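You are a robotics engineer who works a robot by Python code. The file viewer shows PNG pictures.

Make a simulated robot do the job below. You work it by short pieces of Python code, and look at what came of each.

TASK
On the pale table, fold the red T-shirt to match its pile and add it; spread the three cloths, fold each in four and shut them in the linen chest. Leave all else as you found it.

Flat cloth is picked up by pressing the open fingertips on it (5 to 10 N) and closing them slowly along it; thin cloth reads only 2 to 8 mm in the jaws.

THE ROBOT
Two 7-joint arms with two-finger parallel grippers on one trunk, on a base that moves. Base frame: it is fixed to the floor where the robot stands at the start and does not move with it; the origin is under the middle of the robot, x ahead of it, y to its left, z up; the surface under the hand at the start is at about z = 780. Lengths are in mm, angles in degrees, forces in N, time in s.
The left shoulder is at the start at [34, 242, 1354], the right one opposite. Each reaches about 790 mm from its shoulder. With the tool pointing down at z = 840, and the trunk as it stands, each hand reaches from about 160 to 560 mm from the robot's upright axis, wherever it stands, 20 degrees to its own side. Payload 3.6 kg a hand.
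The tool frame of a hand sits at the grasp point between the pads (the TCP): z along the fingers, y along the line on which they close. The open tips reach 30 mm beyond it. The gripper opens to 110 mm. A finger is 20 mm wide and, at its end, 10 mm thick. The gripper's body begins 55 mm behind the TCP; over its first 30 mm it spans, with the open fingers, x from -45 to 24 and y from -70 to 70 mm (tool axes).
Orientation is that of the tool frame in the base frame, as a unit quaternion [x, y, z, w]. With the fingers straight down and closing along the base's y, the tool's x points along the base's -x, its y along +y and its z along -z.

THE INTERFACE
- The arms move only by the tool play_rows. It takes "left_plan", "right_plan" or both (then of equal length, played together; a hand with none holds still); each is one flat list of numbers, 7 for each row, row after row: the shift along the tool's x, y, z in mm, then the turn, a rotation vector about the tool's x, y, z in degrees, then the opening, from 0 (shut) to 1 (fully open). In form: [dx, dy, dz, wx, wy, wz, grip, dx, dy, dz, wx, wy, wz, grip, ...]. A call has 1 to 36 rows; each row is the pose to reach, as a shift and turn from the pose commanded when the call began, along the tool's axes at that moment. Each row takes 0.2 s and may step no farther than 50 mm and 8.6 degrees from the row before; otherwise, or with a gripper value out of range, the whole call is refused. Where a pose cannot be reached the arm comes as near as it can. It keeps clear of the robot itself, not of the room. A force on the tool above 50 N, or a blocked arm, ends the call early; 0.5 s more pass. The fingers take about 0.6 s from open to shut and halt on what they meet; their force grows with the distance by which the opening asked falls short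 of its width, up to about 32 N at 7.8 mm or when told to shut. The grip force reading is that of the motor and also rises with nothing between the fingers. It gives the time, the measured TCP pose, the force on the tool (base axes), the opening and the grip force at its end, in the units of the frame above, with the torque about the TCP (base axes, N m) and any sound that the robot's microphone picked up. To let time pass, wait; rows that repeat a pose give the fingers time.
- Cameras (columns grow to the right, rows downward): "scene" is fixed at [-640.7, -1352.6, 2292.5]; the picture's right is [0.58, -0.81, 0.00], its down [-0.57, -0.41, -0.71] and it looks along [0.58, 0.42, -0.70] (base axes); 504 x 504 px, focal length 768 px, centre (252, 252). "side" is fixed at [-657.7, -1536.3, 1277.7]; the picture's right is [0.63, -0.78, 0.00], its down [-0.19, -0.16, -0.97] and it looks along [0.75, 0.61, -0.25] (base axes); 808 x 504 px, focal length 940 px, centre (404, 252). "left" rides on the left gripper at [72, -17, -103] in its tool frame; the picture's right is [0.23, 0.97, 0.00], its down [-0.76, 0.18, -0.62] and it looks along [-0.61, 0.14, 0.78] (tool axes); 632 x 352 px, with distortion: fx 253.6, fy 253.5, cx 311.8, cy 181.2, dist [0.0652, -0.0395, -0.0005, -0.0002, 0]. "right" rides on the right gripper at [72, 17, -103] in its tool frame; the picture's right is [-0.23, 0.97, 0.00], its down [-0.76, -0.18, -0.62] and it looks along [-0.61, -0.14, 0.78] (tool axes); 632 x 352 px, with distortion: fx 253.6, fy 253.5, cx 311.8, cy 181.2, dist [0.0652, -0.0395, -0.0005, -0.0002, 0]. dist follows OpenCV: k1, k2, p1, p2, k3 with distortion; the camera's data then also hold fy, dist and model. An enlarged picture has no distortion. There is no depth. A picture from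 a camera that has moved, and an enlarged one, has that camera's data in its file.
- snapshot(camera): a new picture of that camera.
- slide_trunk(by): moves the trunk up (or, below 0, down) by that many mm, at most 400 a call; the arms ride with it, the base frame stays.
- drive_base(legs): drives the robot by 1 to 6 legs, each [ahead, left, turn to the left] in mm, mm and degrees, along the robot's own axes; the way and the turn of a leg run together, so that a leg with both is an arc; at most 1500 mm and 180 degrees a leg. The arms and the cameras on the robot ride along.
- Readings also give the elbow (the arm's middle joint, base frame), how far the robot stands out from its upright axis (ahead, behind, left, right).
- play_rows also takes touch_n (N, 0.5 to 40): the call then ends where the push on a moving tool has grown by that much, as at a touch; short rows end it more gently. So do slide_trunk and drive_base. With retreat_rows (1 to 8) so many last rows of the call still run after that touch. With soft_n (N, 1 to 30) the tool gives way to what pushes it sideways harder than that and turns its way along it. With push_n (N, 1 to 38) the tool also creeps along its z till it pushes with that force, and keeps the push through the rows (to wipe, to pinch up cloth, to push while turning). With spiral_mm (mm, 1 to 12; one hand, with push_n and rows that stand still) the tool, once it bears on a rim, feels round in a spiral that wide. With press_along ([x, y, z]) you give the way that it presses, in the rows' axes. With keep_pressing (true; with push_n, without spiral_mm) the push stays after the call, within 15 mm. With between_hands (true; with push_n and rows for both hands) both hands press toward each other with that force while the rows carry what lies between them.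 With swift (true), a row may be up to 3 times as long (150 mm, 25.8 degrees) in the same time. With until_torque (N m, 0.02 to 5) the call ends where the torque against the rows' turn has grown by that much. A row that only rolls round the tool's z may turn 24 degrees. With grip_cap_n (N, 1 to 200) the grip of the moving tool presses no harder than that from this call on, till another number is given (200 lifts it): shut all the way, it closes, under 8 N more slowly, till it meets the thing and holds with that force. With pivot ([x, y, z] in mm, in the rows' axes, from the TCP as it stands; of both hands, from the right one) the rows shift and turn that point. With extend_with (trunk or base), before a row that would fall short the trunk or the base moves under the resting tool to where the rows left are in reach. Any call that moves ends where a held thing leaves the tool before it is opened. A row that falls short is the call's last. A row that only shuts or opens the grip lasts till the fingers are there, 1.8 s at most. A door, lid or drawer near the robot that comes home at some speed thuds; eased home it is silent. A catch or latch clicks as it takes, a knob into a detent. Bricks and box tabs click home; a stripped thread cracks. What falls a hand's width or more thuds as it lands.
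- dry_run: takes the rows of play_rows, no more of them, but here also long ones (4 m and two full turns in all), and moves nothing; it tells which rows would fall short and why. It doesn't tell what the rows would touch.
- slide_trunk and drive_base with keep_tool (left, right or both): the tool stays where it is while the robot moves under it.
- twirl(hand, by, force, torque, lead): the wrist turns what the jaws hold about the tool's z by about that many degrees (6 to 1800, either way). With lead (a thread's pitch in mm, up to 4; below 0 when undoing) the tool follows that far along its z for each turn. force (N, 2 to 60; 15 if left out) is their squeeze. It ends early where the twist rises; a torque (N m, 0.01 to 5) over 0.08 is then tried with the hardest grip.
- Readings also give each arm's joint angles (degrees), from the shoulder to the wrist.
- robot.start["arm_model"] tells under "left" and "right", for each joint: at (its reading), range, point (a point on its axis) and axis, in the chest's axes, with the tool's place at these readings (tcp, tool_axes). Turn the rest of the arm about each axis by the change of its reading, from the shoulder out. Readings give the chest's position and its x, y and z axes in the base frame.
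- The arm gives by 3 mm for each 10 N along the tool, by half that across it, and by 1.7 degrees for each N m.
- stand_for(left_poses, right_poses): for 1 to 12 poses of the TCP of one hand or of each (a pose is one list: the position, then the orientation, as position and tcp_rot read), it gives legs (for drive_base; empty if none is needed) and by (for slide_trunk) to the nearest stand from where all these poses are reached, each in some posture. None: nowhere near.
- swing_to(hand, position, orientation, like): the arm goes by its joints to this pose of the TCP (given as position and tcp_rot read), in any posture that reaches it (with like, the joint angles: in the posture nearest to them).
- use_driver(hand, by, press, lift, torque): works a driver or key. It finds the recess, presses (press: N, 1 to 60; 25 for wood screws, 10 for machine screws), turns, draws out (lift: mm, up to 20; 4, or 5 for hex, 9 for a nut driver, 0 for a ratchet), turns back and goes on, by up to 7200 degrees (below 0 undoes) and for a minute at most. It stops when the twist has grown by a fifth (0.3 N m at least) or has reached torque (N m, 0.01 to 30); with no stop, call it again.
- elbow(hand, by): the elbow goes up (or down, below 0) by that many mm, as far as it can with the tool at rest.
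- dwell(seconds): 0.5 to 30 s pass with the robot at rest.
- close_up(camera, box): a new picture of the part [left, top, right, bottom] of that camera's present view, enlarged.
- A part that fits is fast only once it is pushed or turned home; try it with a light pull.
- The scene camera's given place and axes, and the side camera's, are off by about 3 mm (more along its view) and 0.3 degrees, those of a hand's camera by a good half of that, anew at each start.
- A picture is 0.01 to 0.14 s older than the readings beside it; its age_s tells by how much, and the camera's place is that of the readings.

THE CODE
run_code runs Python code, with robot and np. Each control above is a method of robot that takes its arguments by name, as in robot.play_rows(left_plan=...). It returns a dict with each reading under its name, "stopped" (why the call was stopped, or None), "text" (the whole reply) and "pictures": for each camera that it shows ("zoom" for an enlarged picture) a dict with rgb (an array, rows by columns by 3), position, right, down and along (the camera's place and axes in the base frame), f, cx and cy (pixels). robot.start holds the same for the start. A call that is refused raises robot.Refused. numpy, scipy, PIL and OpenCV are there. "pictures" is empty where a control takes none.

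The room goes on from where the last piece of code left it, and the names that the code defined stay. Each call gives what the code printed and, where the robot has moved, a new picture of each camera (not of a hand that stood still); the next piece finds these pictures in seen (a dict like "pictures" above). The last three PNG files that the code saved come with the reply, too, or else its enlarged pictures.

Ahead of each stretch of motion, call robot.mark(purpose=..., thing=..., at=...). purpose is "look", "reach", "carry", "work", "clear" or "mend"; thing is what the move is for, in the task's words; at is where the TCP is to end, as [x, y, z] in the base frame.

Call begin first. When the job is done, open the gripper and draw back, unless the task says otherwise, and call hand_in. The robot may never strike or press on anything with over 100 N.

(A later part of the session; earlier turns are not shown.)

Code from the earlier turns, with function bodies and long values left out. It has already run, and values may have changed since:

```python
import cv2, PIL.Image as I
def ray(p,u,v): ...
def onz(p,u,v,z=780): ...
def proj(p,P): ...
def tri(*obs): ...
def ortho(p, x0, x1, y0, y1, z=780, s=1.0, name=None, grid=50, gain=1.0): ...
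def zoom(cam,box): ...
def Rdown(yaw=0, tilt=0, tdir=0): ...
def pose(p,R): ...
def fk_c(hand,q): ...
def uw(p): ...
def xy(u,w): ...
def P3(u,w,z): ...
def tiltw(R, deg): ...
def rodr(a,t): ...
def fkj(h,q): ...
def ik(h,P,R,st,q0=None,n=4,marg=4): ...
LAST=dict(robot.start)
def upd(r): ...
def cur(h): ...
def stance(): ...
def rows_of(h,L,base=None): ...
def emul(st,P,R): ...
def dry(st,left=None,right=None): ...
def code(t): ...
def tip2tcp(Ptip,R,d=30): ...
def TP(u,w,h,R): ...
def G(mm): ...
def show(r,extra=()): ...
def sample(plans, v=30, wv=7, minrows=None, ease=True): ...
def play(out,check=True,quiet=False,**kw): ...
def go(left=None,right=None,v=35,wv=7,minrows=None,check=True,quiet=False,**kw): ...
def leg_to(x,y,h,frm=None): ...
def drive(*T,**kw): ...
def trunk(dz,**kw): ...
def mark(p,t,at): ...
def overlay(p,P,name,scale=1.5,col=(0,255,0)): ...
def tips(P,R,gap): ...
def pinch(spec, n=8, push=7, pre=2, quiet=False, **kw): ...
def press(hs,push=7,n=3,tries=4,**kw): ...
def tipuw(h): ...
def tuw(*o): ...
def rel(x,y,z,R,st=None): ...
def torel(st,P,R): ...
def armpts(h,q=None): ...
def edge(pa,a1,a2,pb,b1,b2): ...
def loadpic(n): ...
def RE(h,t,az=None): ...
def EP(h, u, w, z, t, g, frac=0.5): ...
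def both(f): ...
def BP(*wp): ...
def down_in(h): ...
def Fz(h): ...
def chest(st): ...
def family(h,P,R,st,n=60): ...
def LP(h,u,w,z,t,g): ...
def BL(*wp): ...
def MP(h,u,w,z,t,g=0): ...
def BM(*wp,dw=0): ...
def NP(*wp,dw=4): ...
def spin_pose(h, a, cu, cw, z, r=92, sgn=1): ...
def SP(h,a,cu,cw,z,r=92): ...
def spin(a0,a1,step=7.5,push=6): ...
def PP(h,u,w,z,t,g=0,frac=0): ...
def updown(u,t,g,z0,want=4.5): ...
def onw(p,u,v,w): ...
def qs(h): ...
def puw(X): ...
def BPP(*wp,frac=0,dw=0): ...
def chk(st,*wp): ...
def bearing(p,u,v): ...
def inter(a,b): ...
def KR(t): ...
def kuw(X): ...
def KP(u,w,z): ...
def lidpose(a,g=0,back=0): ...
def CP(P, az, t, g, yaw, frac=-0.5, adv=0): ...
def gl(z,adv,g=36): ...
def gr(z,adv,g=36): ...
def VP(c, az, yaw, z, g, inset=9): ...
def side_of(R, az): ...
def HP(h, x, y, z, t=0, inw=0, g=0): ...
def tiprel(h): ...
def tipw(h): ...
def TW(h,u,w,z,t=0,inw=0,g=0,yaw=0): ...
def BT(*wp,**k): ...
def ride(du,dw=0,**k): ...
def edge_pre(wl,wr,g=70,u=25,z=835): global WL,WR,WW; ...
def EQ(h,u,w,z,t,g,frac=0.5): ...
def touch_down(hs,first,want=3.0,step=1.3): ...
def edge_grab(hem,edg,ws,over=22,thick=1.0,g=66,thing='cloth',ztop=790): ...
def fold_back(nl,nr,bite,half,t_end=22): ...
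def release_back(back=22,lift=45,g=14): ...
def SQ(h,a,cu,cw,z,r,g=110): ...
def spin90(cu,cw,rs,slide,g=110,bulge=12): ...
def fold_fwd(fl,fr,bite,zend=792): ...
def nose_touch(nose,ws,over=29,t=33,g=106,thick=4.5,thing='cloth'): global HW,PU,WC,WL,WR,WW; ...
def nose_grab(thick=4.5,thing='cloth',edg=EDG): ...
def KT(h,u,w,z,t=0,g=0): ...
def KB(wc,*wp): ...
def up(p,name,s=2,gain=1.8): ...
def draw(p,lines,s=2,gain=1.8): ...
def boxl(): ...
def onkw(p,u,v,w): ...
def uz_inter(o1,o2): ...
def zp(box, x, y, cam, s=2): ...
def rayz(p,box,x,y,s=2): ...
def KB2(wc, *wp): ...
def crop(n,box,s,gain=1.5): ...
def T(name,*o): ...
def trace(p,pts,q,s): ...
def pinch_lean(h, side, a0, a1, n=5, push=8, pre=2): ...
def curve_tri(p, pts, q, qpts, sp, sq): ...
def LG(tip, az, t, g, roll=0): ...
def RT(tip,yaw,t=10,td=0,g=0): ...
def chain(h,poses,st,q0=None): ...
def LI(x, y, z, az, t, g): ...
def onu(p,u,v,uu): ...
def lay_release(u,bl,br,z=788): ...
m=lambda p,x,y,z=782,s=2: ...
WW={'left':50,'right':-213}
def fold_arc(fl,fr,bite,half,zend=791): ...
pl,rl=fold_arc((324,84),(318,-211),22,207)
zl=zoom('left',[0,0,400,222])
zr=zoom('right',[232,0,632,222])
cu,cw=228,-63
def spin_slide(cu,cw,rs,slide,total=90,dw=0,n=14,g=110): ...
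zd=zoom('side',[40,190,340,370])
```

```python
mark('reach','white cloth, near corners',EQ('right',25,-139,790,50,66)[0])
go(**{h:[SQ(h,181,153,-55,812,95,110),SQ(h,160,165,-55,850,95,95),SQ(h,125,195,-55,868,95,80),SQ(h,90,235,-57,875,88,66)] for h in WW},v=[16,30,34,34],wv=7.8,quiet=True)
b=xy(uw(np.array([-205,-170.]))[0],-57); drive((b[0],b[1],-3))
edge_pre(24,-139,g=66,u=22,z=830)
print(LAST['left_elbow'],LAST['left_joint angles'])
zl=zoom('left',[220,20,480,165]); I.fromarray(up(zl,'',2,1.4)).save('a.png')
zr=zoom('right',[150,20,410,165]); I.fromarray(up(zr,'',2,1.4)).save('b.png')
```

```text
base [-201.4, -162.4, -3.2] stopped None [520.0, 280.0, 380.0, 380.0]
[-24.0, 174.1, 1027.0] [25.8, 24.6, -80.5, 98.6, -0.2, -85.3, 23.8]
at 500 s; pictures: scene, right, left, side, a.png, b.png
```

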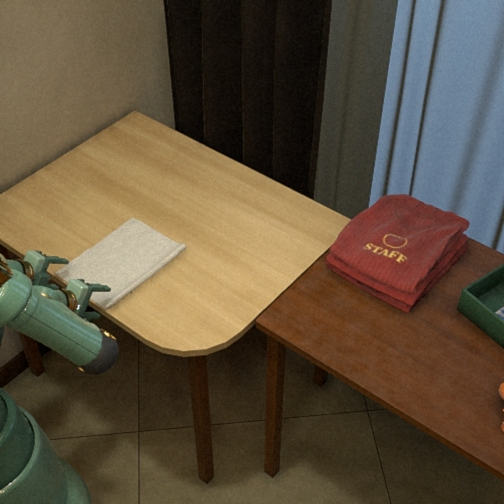

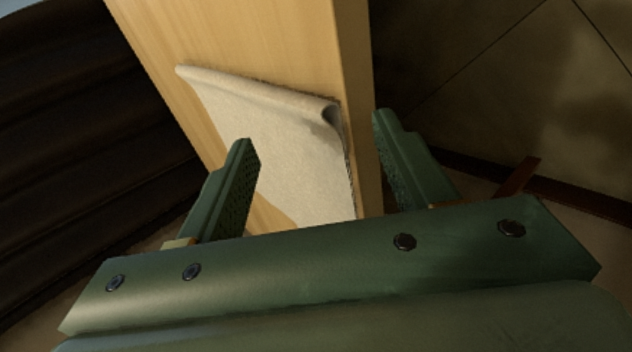

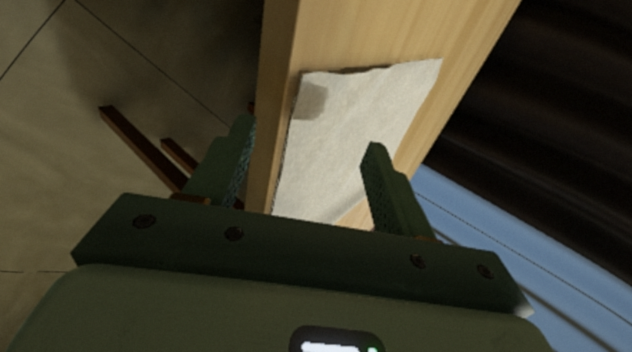

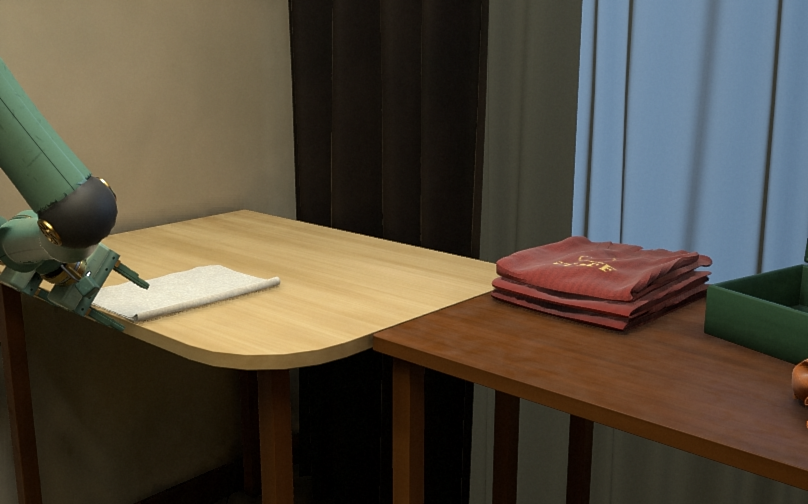

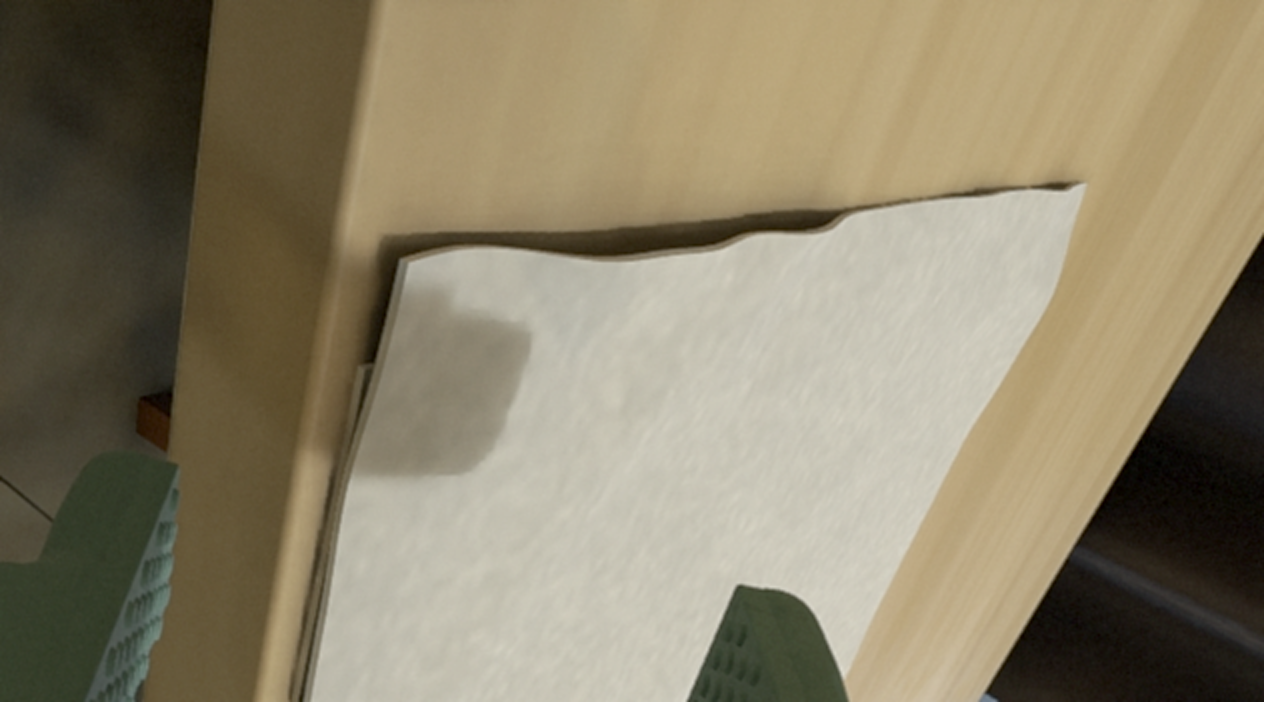

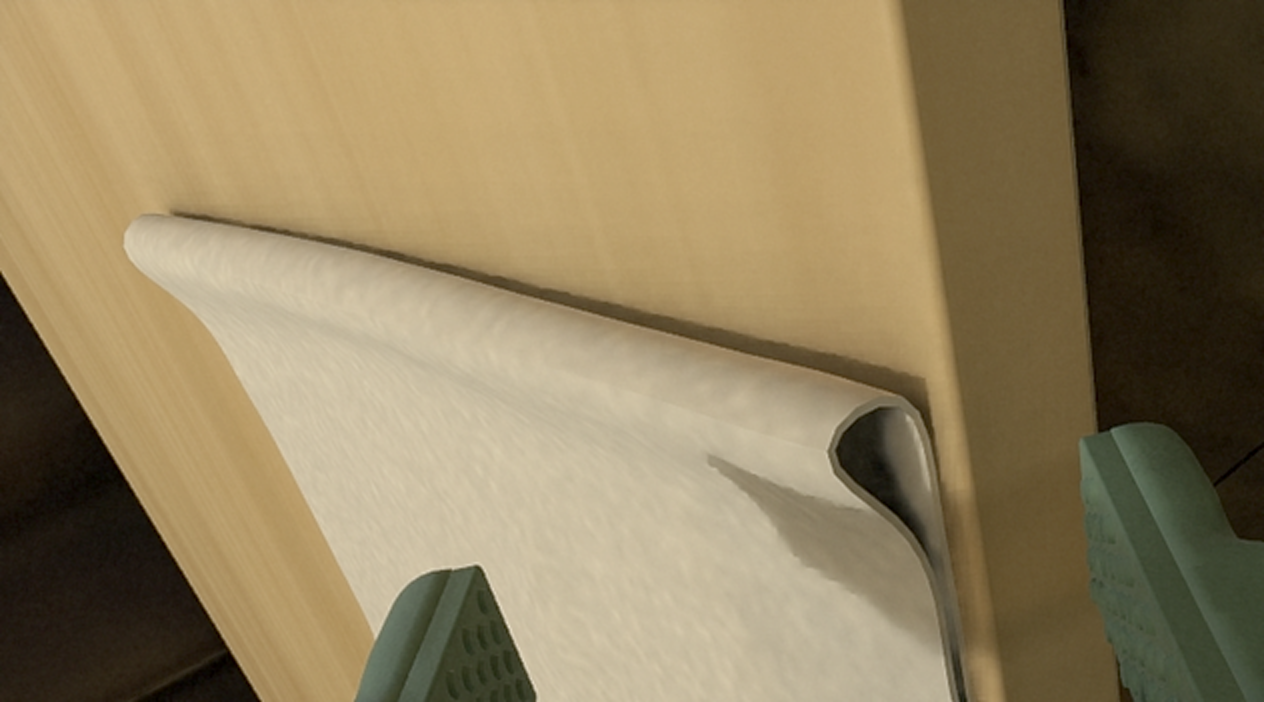

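```python
print('L top corner',m(zl,403,261,785),'lower corner',m(zl,358,366),'hem',m(zl,345,500,783),m(zl,310,700,783),'edge',m(zl,300,450,781),'far',m(zl,1085,184,785))
print('R roll',m(zr,890,395,789),'lower',m(zr,930,450),'hem',m(zr,950,650,783),'edge',m(zr,950,450,781),m(zr,995,690,781),'far',m(zr,150,213,789))
```

```text
L top corner [ 5.5 53.3] lower corner [ 4.8 39.5] hem [ 6.2 21.4] [  7.4 -11.9] edge [-1.9 29.2] far [289.   53.5]
R roll [  -5.6 -155.5] lower [  -2.8 -144.9] hem [  -1.1 -115.2] edge [  -5.2 -144.9] [  -6.7 -109.3] far [ 291.7 -160.9]
at 500 s; pictures: none, as the robot has not moved
```

```python
WW={'left':25,'right':-137}; WL,WR=25,-137; WC=(WL+WR)/2; HW=(WL-WR)/2
edge_grab({'left':6,'right':-1.5},{'left':-1.5,'right':-6},WW,over=23,thick=2.2,g=68,thing='white cloth',ztop=794)
zl=zoom('left',[220,40,480,185]); I.fromarray(up(zl,'',2,1.5)).save('a.png')
zr=zoom('right',[150,40,410,185]); I.fromarray(up(zr,'',2,1.5)).save('b.png')
```

```text
touch 2 {'left': 3.1, 'right': 3.6} [777.0, 776.3]
t=511.9 stopped=None
  left p=[184.5, -101.5, 803.2] F=[2.9, -2.3, 8.8] gap=3.0 gf=28.5
  right p=[170.1, -262.6, 801.3] F=[0.1, -1.8, 0.8] gap=4.4 gf=9.1
  left joints allow a turn about the tool's z of: [260.0, -190.0] | right joints allow a turn about the tool's z of: [190.0, -260.0]
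at 512 s; pictures: scene, right, left, side, a.png, b.png
```

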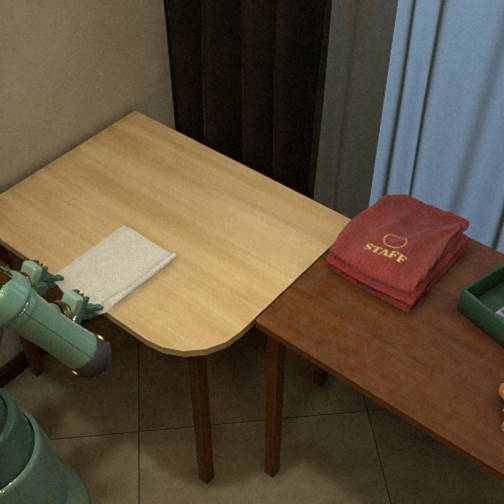

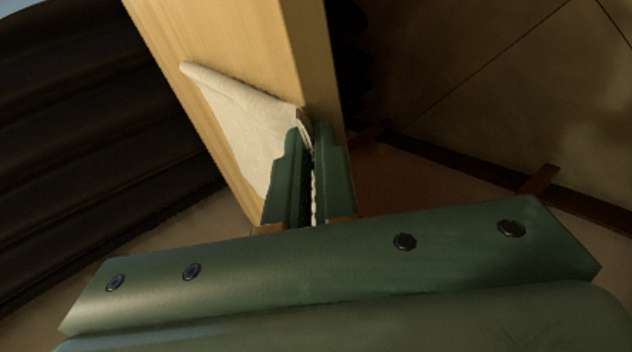

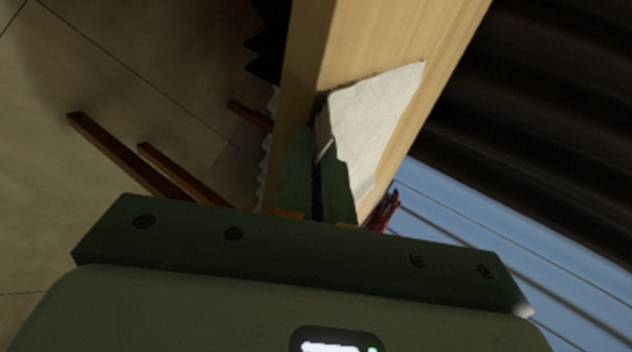

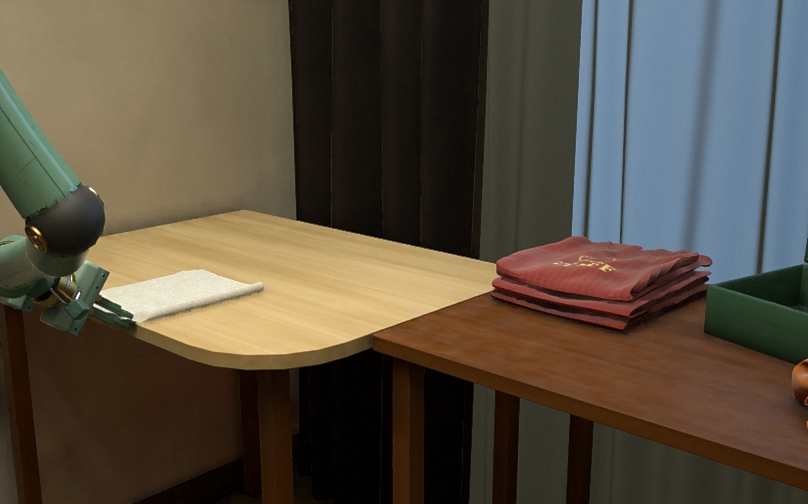

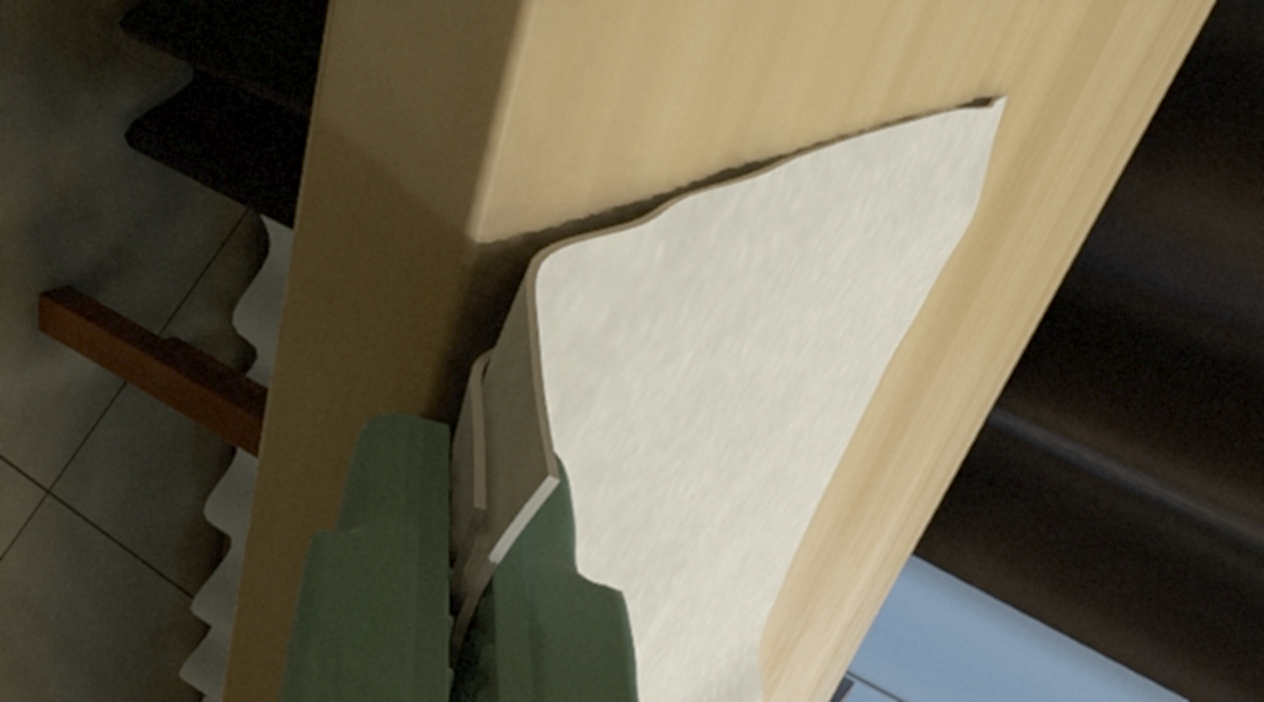

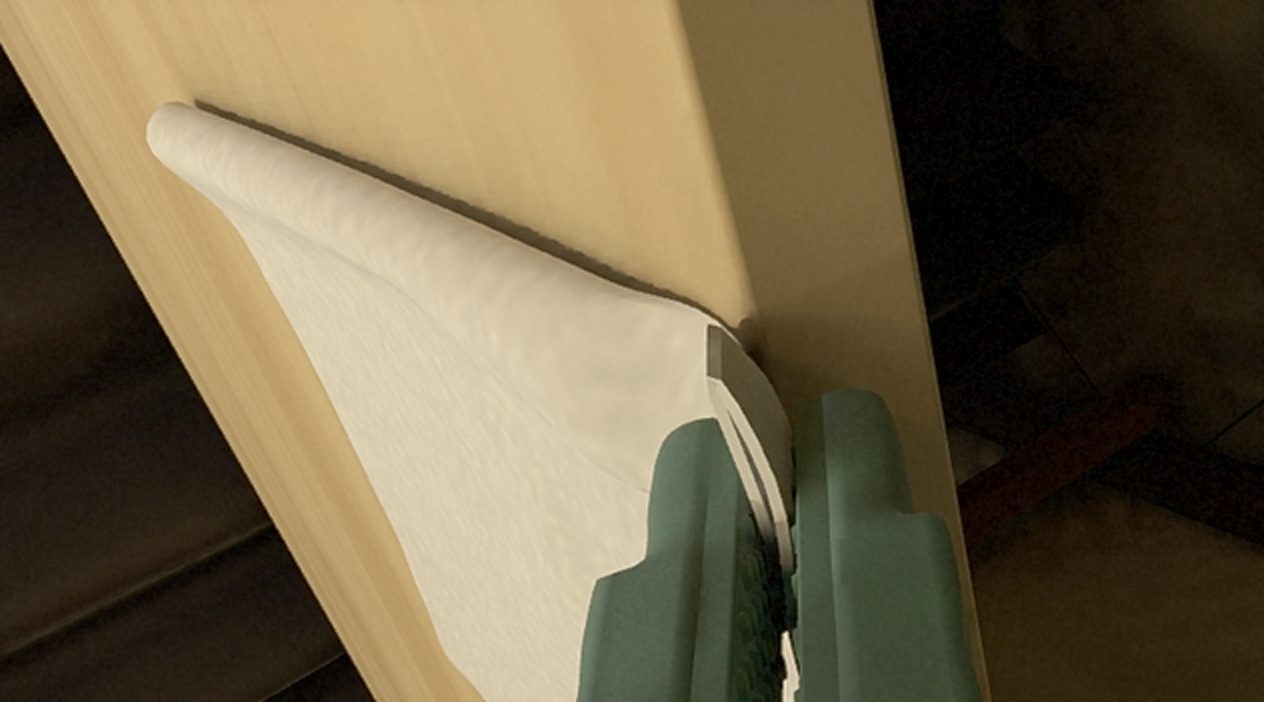

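```python
mark('work','white cloth, fold in four',np.r_[xy(165,-137),822])
go(**BT((-16,820,45),(-33,903,12),(10,903,4)),v=[16,28,22],quiet=True)
trunk(-105,keep_tool='both')
print(LAST['left_finger_gap'],LAST['right_finger_gap'],LAST['right_gripper_force'],tipuw('left'),tipuw('right'))
zl=zoom('left',[280,0,612,185]); I.fromarray(up(zl,'',2,1.4)).save('a.png')
zr=zoom('right',[20,0,352,185]); I.fromarray(up(zr,'',2,1.4)).save('b.png')
zd=zoom('side',[40,160,300,360]); I.fromarray(up(zd,'',1.5,1.5)).save('c.png')
```

```text
trunk (-201.3, -162.4, -3.2, -104.90000000000009) None
3.0 3.0 5.1 [  9.7  25.2 117.1] [  10.4 -136.8  119.6]
at 516 s; pictures: scene, right, left, side, a.png, b.png, c.png
```

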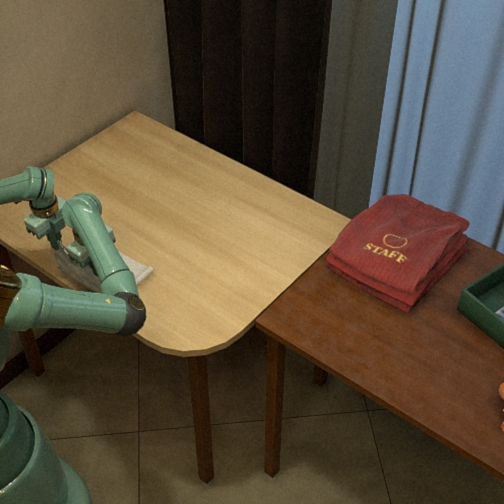

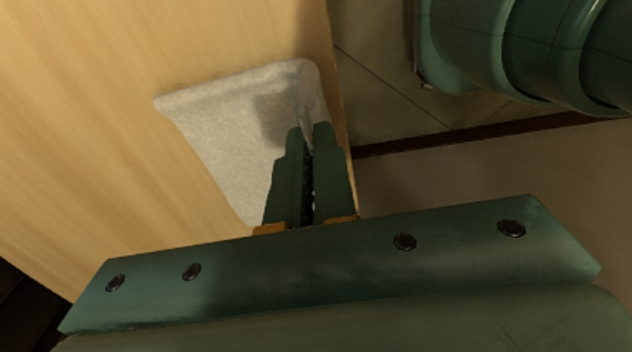

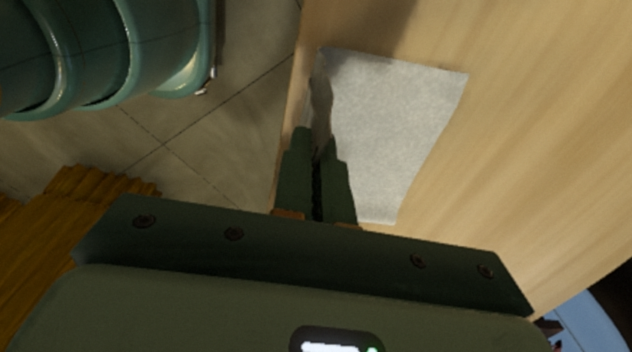

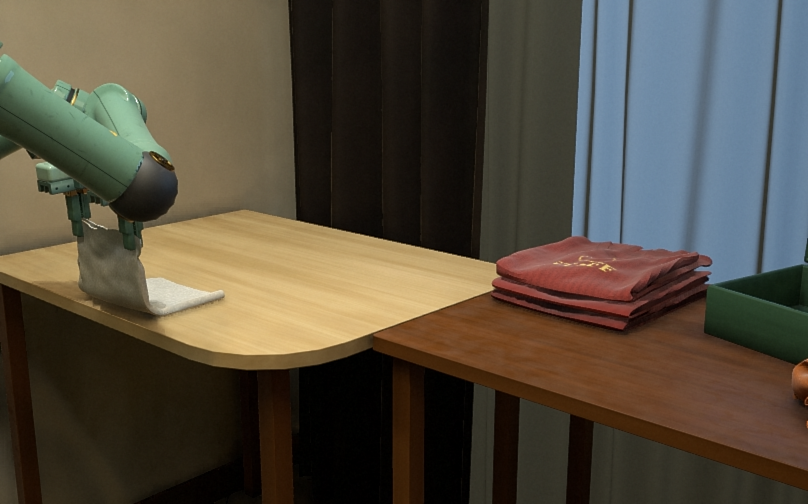

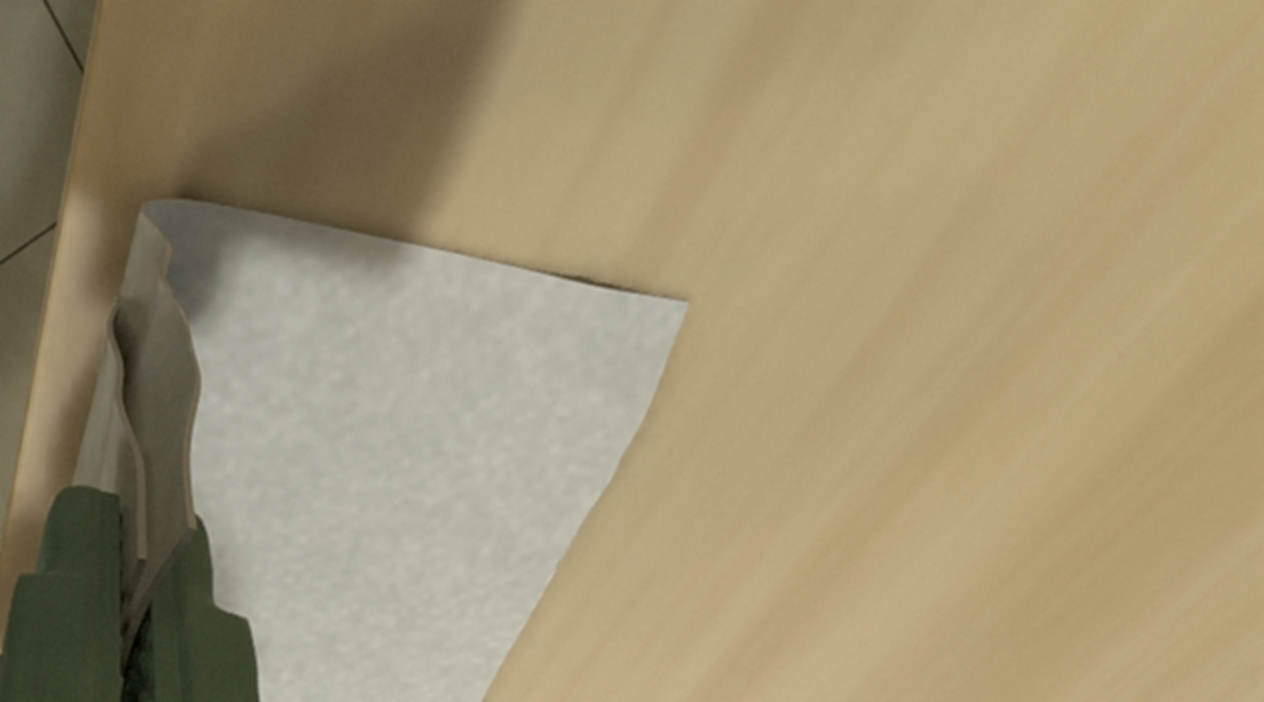

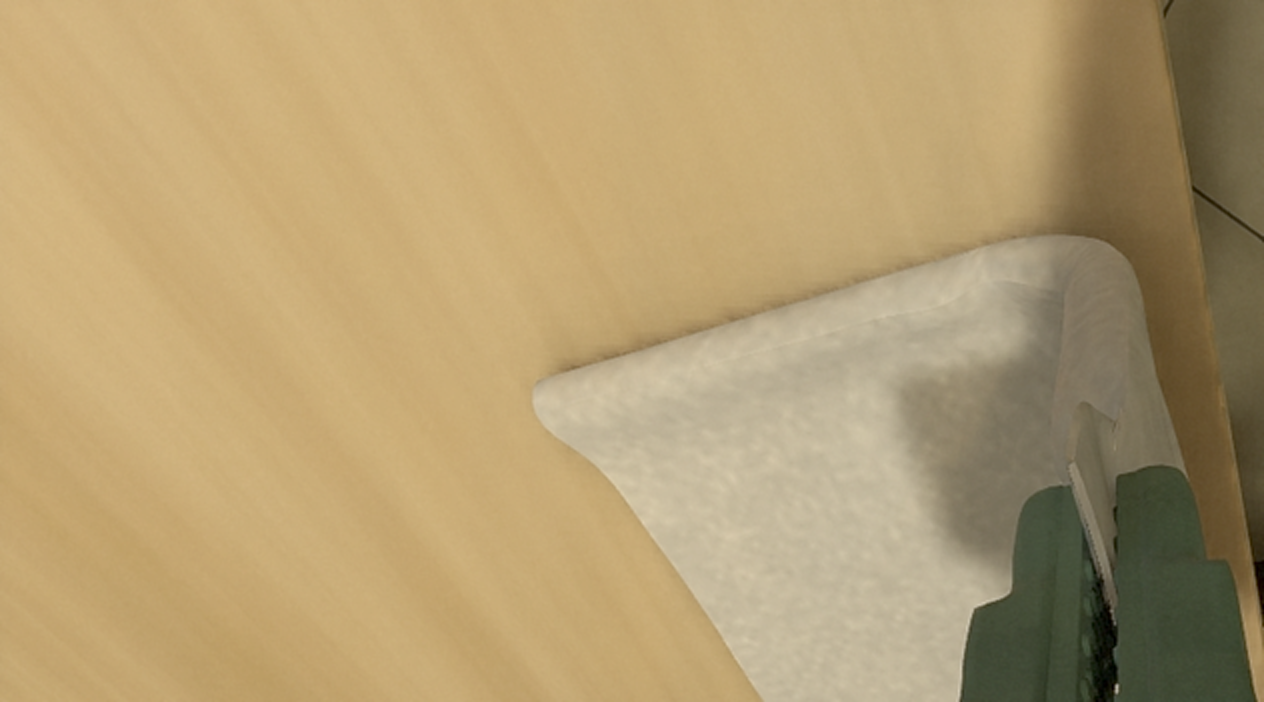

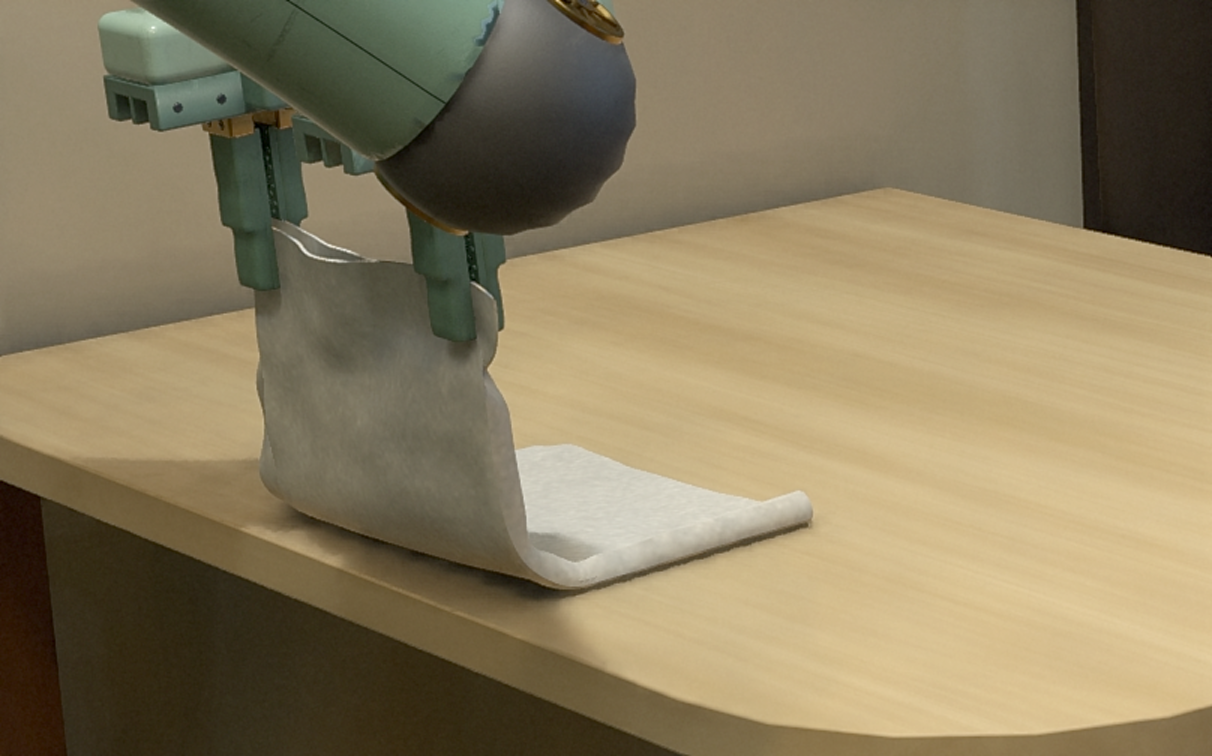

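```python
fl=m(zl,689,302,784); fr=m(zr,548,378,789); print(fl,fr,m(zl,560,560,784),m(zr,700,600,784),m(zl,250,212),m(zr,950,258,789))
sh=((fl[1]-53.3)+(fr[1]+157.5))/2; print('shift',sh)
wc=(25-137)/2+sh
pl,rl=fold_arc((fl[0],wc+HW),(fr[0]+1,wc-HW),31,148,zend=792)
print({h:len(v) for h,v in pl.items()},dry(None,**{h:pl[h]+rl[h] for h in pl}))
go(**pl,v=[26,28,26,18,10][-len(pl['left']):])
zl=zoom('left',[120,20,420,187]); I.fromarray(up(zl,'',2,1.4)).save('a.png')
zr=zoom('right',[210,20,510,187]); I.fromarray(up(zr,'',2,1.4)).save('b.png')
zd=zoom('side',[70,220,270,345]); I.fromarray(up(zd,'',1.5,1.5)).save('c.png')
```

```text
[164.2  60.6] [ 175.3 -151.2] [171.9 -19.2] [173.8 -72.4] [42.7 55. ] [  54.6 -157.2]
shift 6.800000000000008
{'left': 5, 'right': 5} every row is in reach
t=518.5 stopped=None
  left p=[348.8, -102.9, 823.0] F=[-1.8, 0.6, 5.6] gap=3.0 gf=28.9
  right p=[351.6, -265.1, 821.6] F=[0.2, -0.1, 0.2] gap=3.0 gf=5.5
  left joints allow a turn about the tool's z of: [140.0, -220.0] | right joints allow a turn about the tool's z of: [200.0, -140.0]
at 518 s; pictures: scene, right, left, side, a.png, b.png, c.png
```

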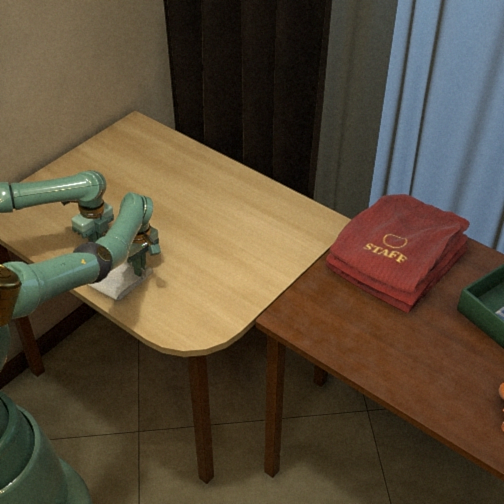

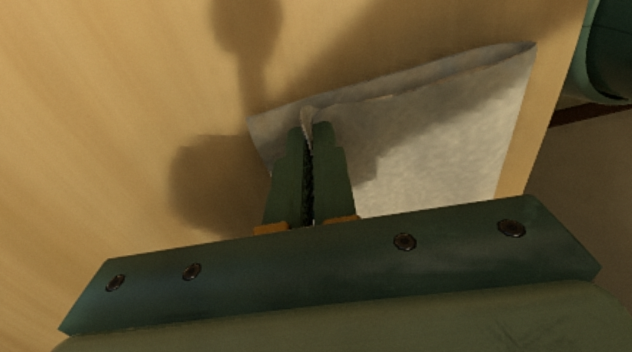

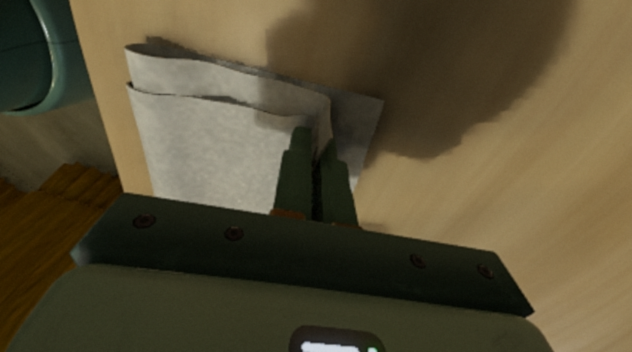

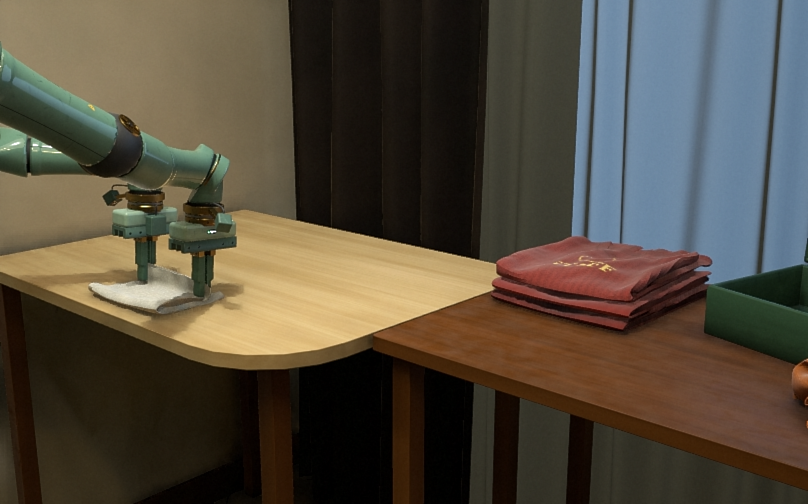

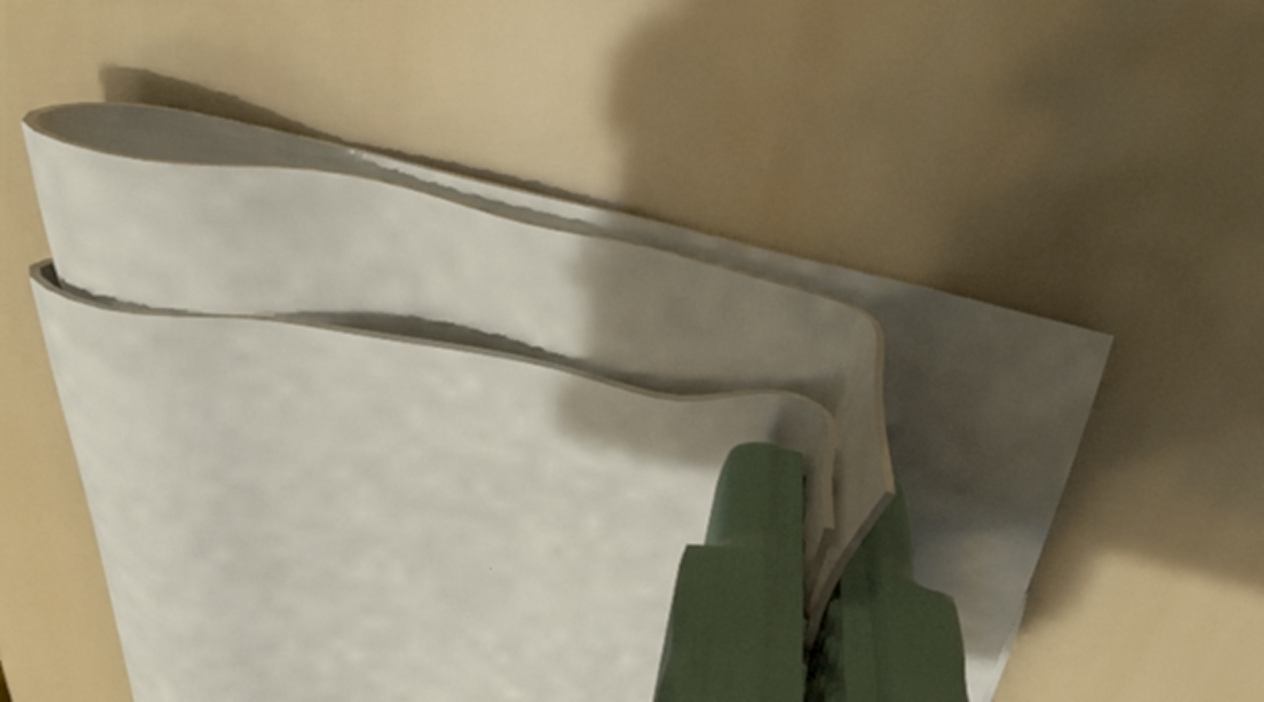

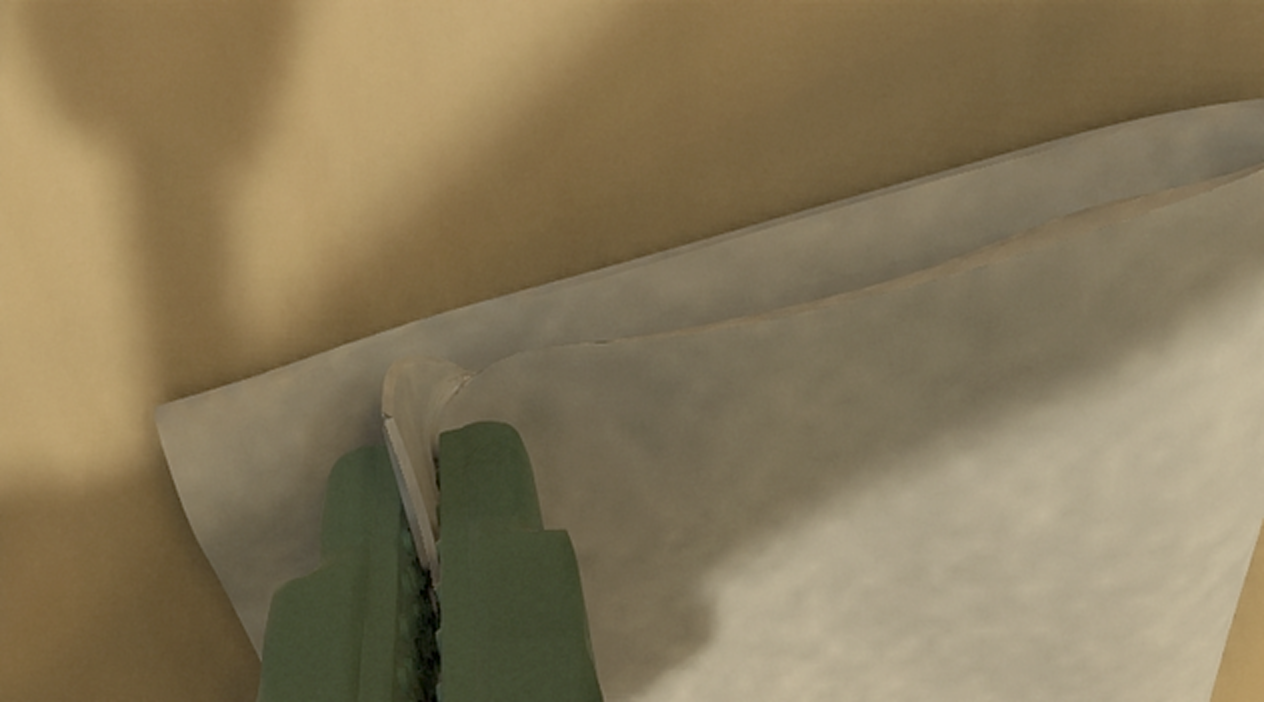

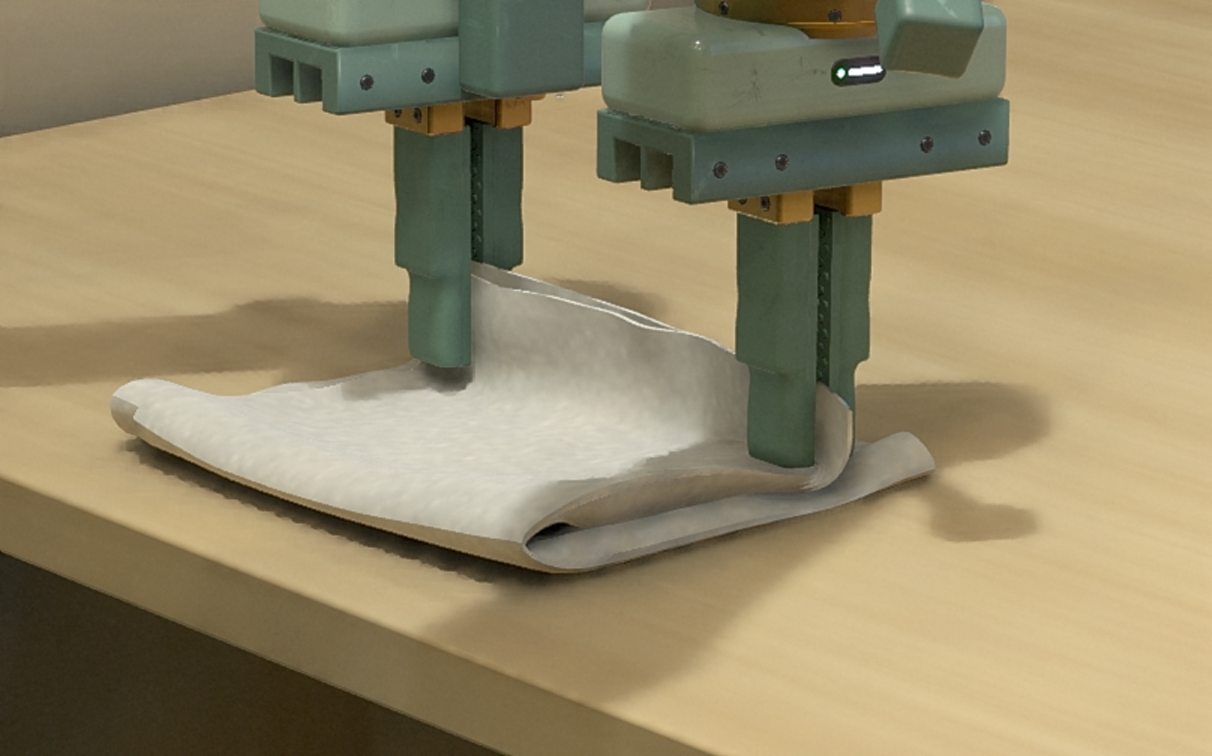

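```python
mark('clear','white cloth',rl['right'][-1][0])
rl={h:[(P+[0,0,2.0 if i<2 else 0],R,g) for i,(P,R,g) in enumerate(L)] for h,L in rl.items()}
go(**rl,v=[8,16,26],minrows=[2,1.5,1])
zl=zoom('left',[20,0,380,200]); I.fromarray(up(zl,'',2,1.4)).save('a.png')
zr=zoom('right',[262,0,622,200]); I.fromarray(up(zr,'',2,1.4)).save('b.png')
zd=zoom('side',[70,220,270,345]); I.fromarray(up(zd,'',1.5,1.5)).save('c.png')
```

```text
t=521.2 stopped=None
  left p=[374.9, -104.2, 874.2] F=[0.1, -0.4, -0.4] gap=40.0 gf=0.2
  right p=[378.8, -267.3, 875.7] F=[-0.1, -0.8, -0.3] gap=40.3 gf=0.0
  left joints allow a turn about the tool's z of: [160.0, -210.0] | right joints allow a turn about the tool's z of: [210.0, -150.0]
at 521 s; pictures: scene, right, left, side, a.png, b.png, c.png
```

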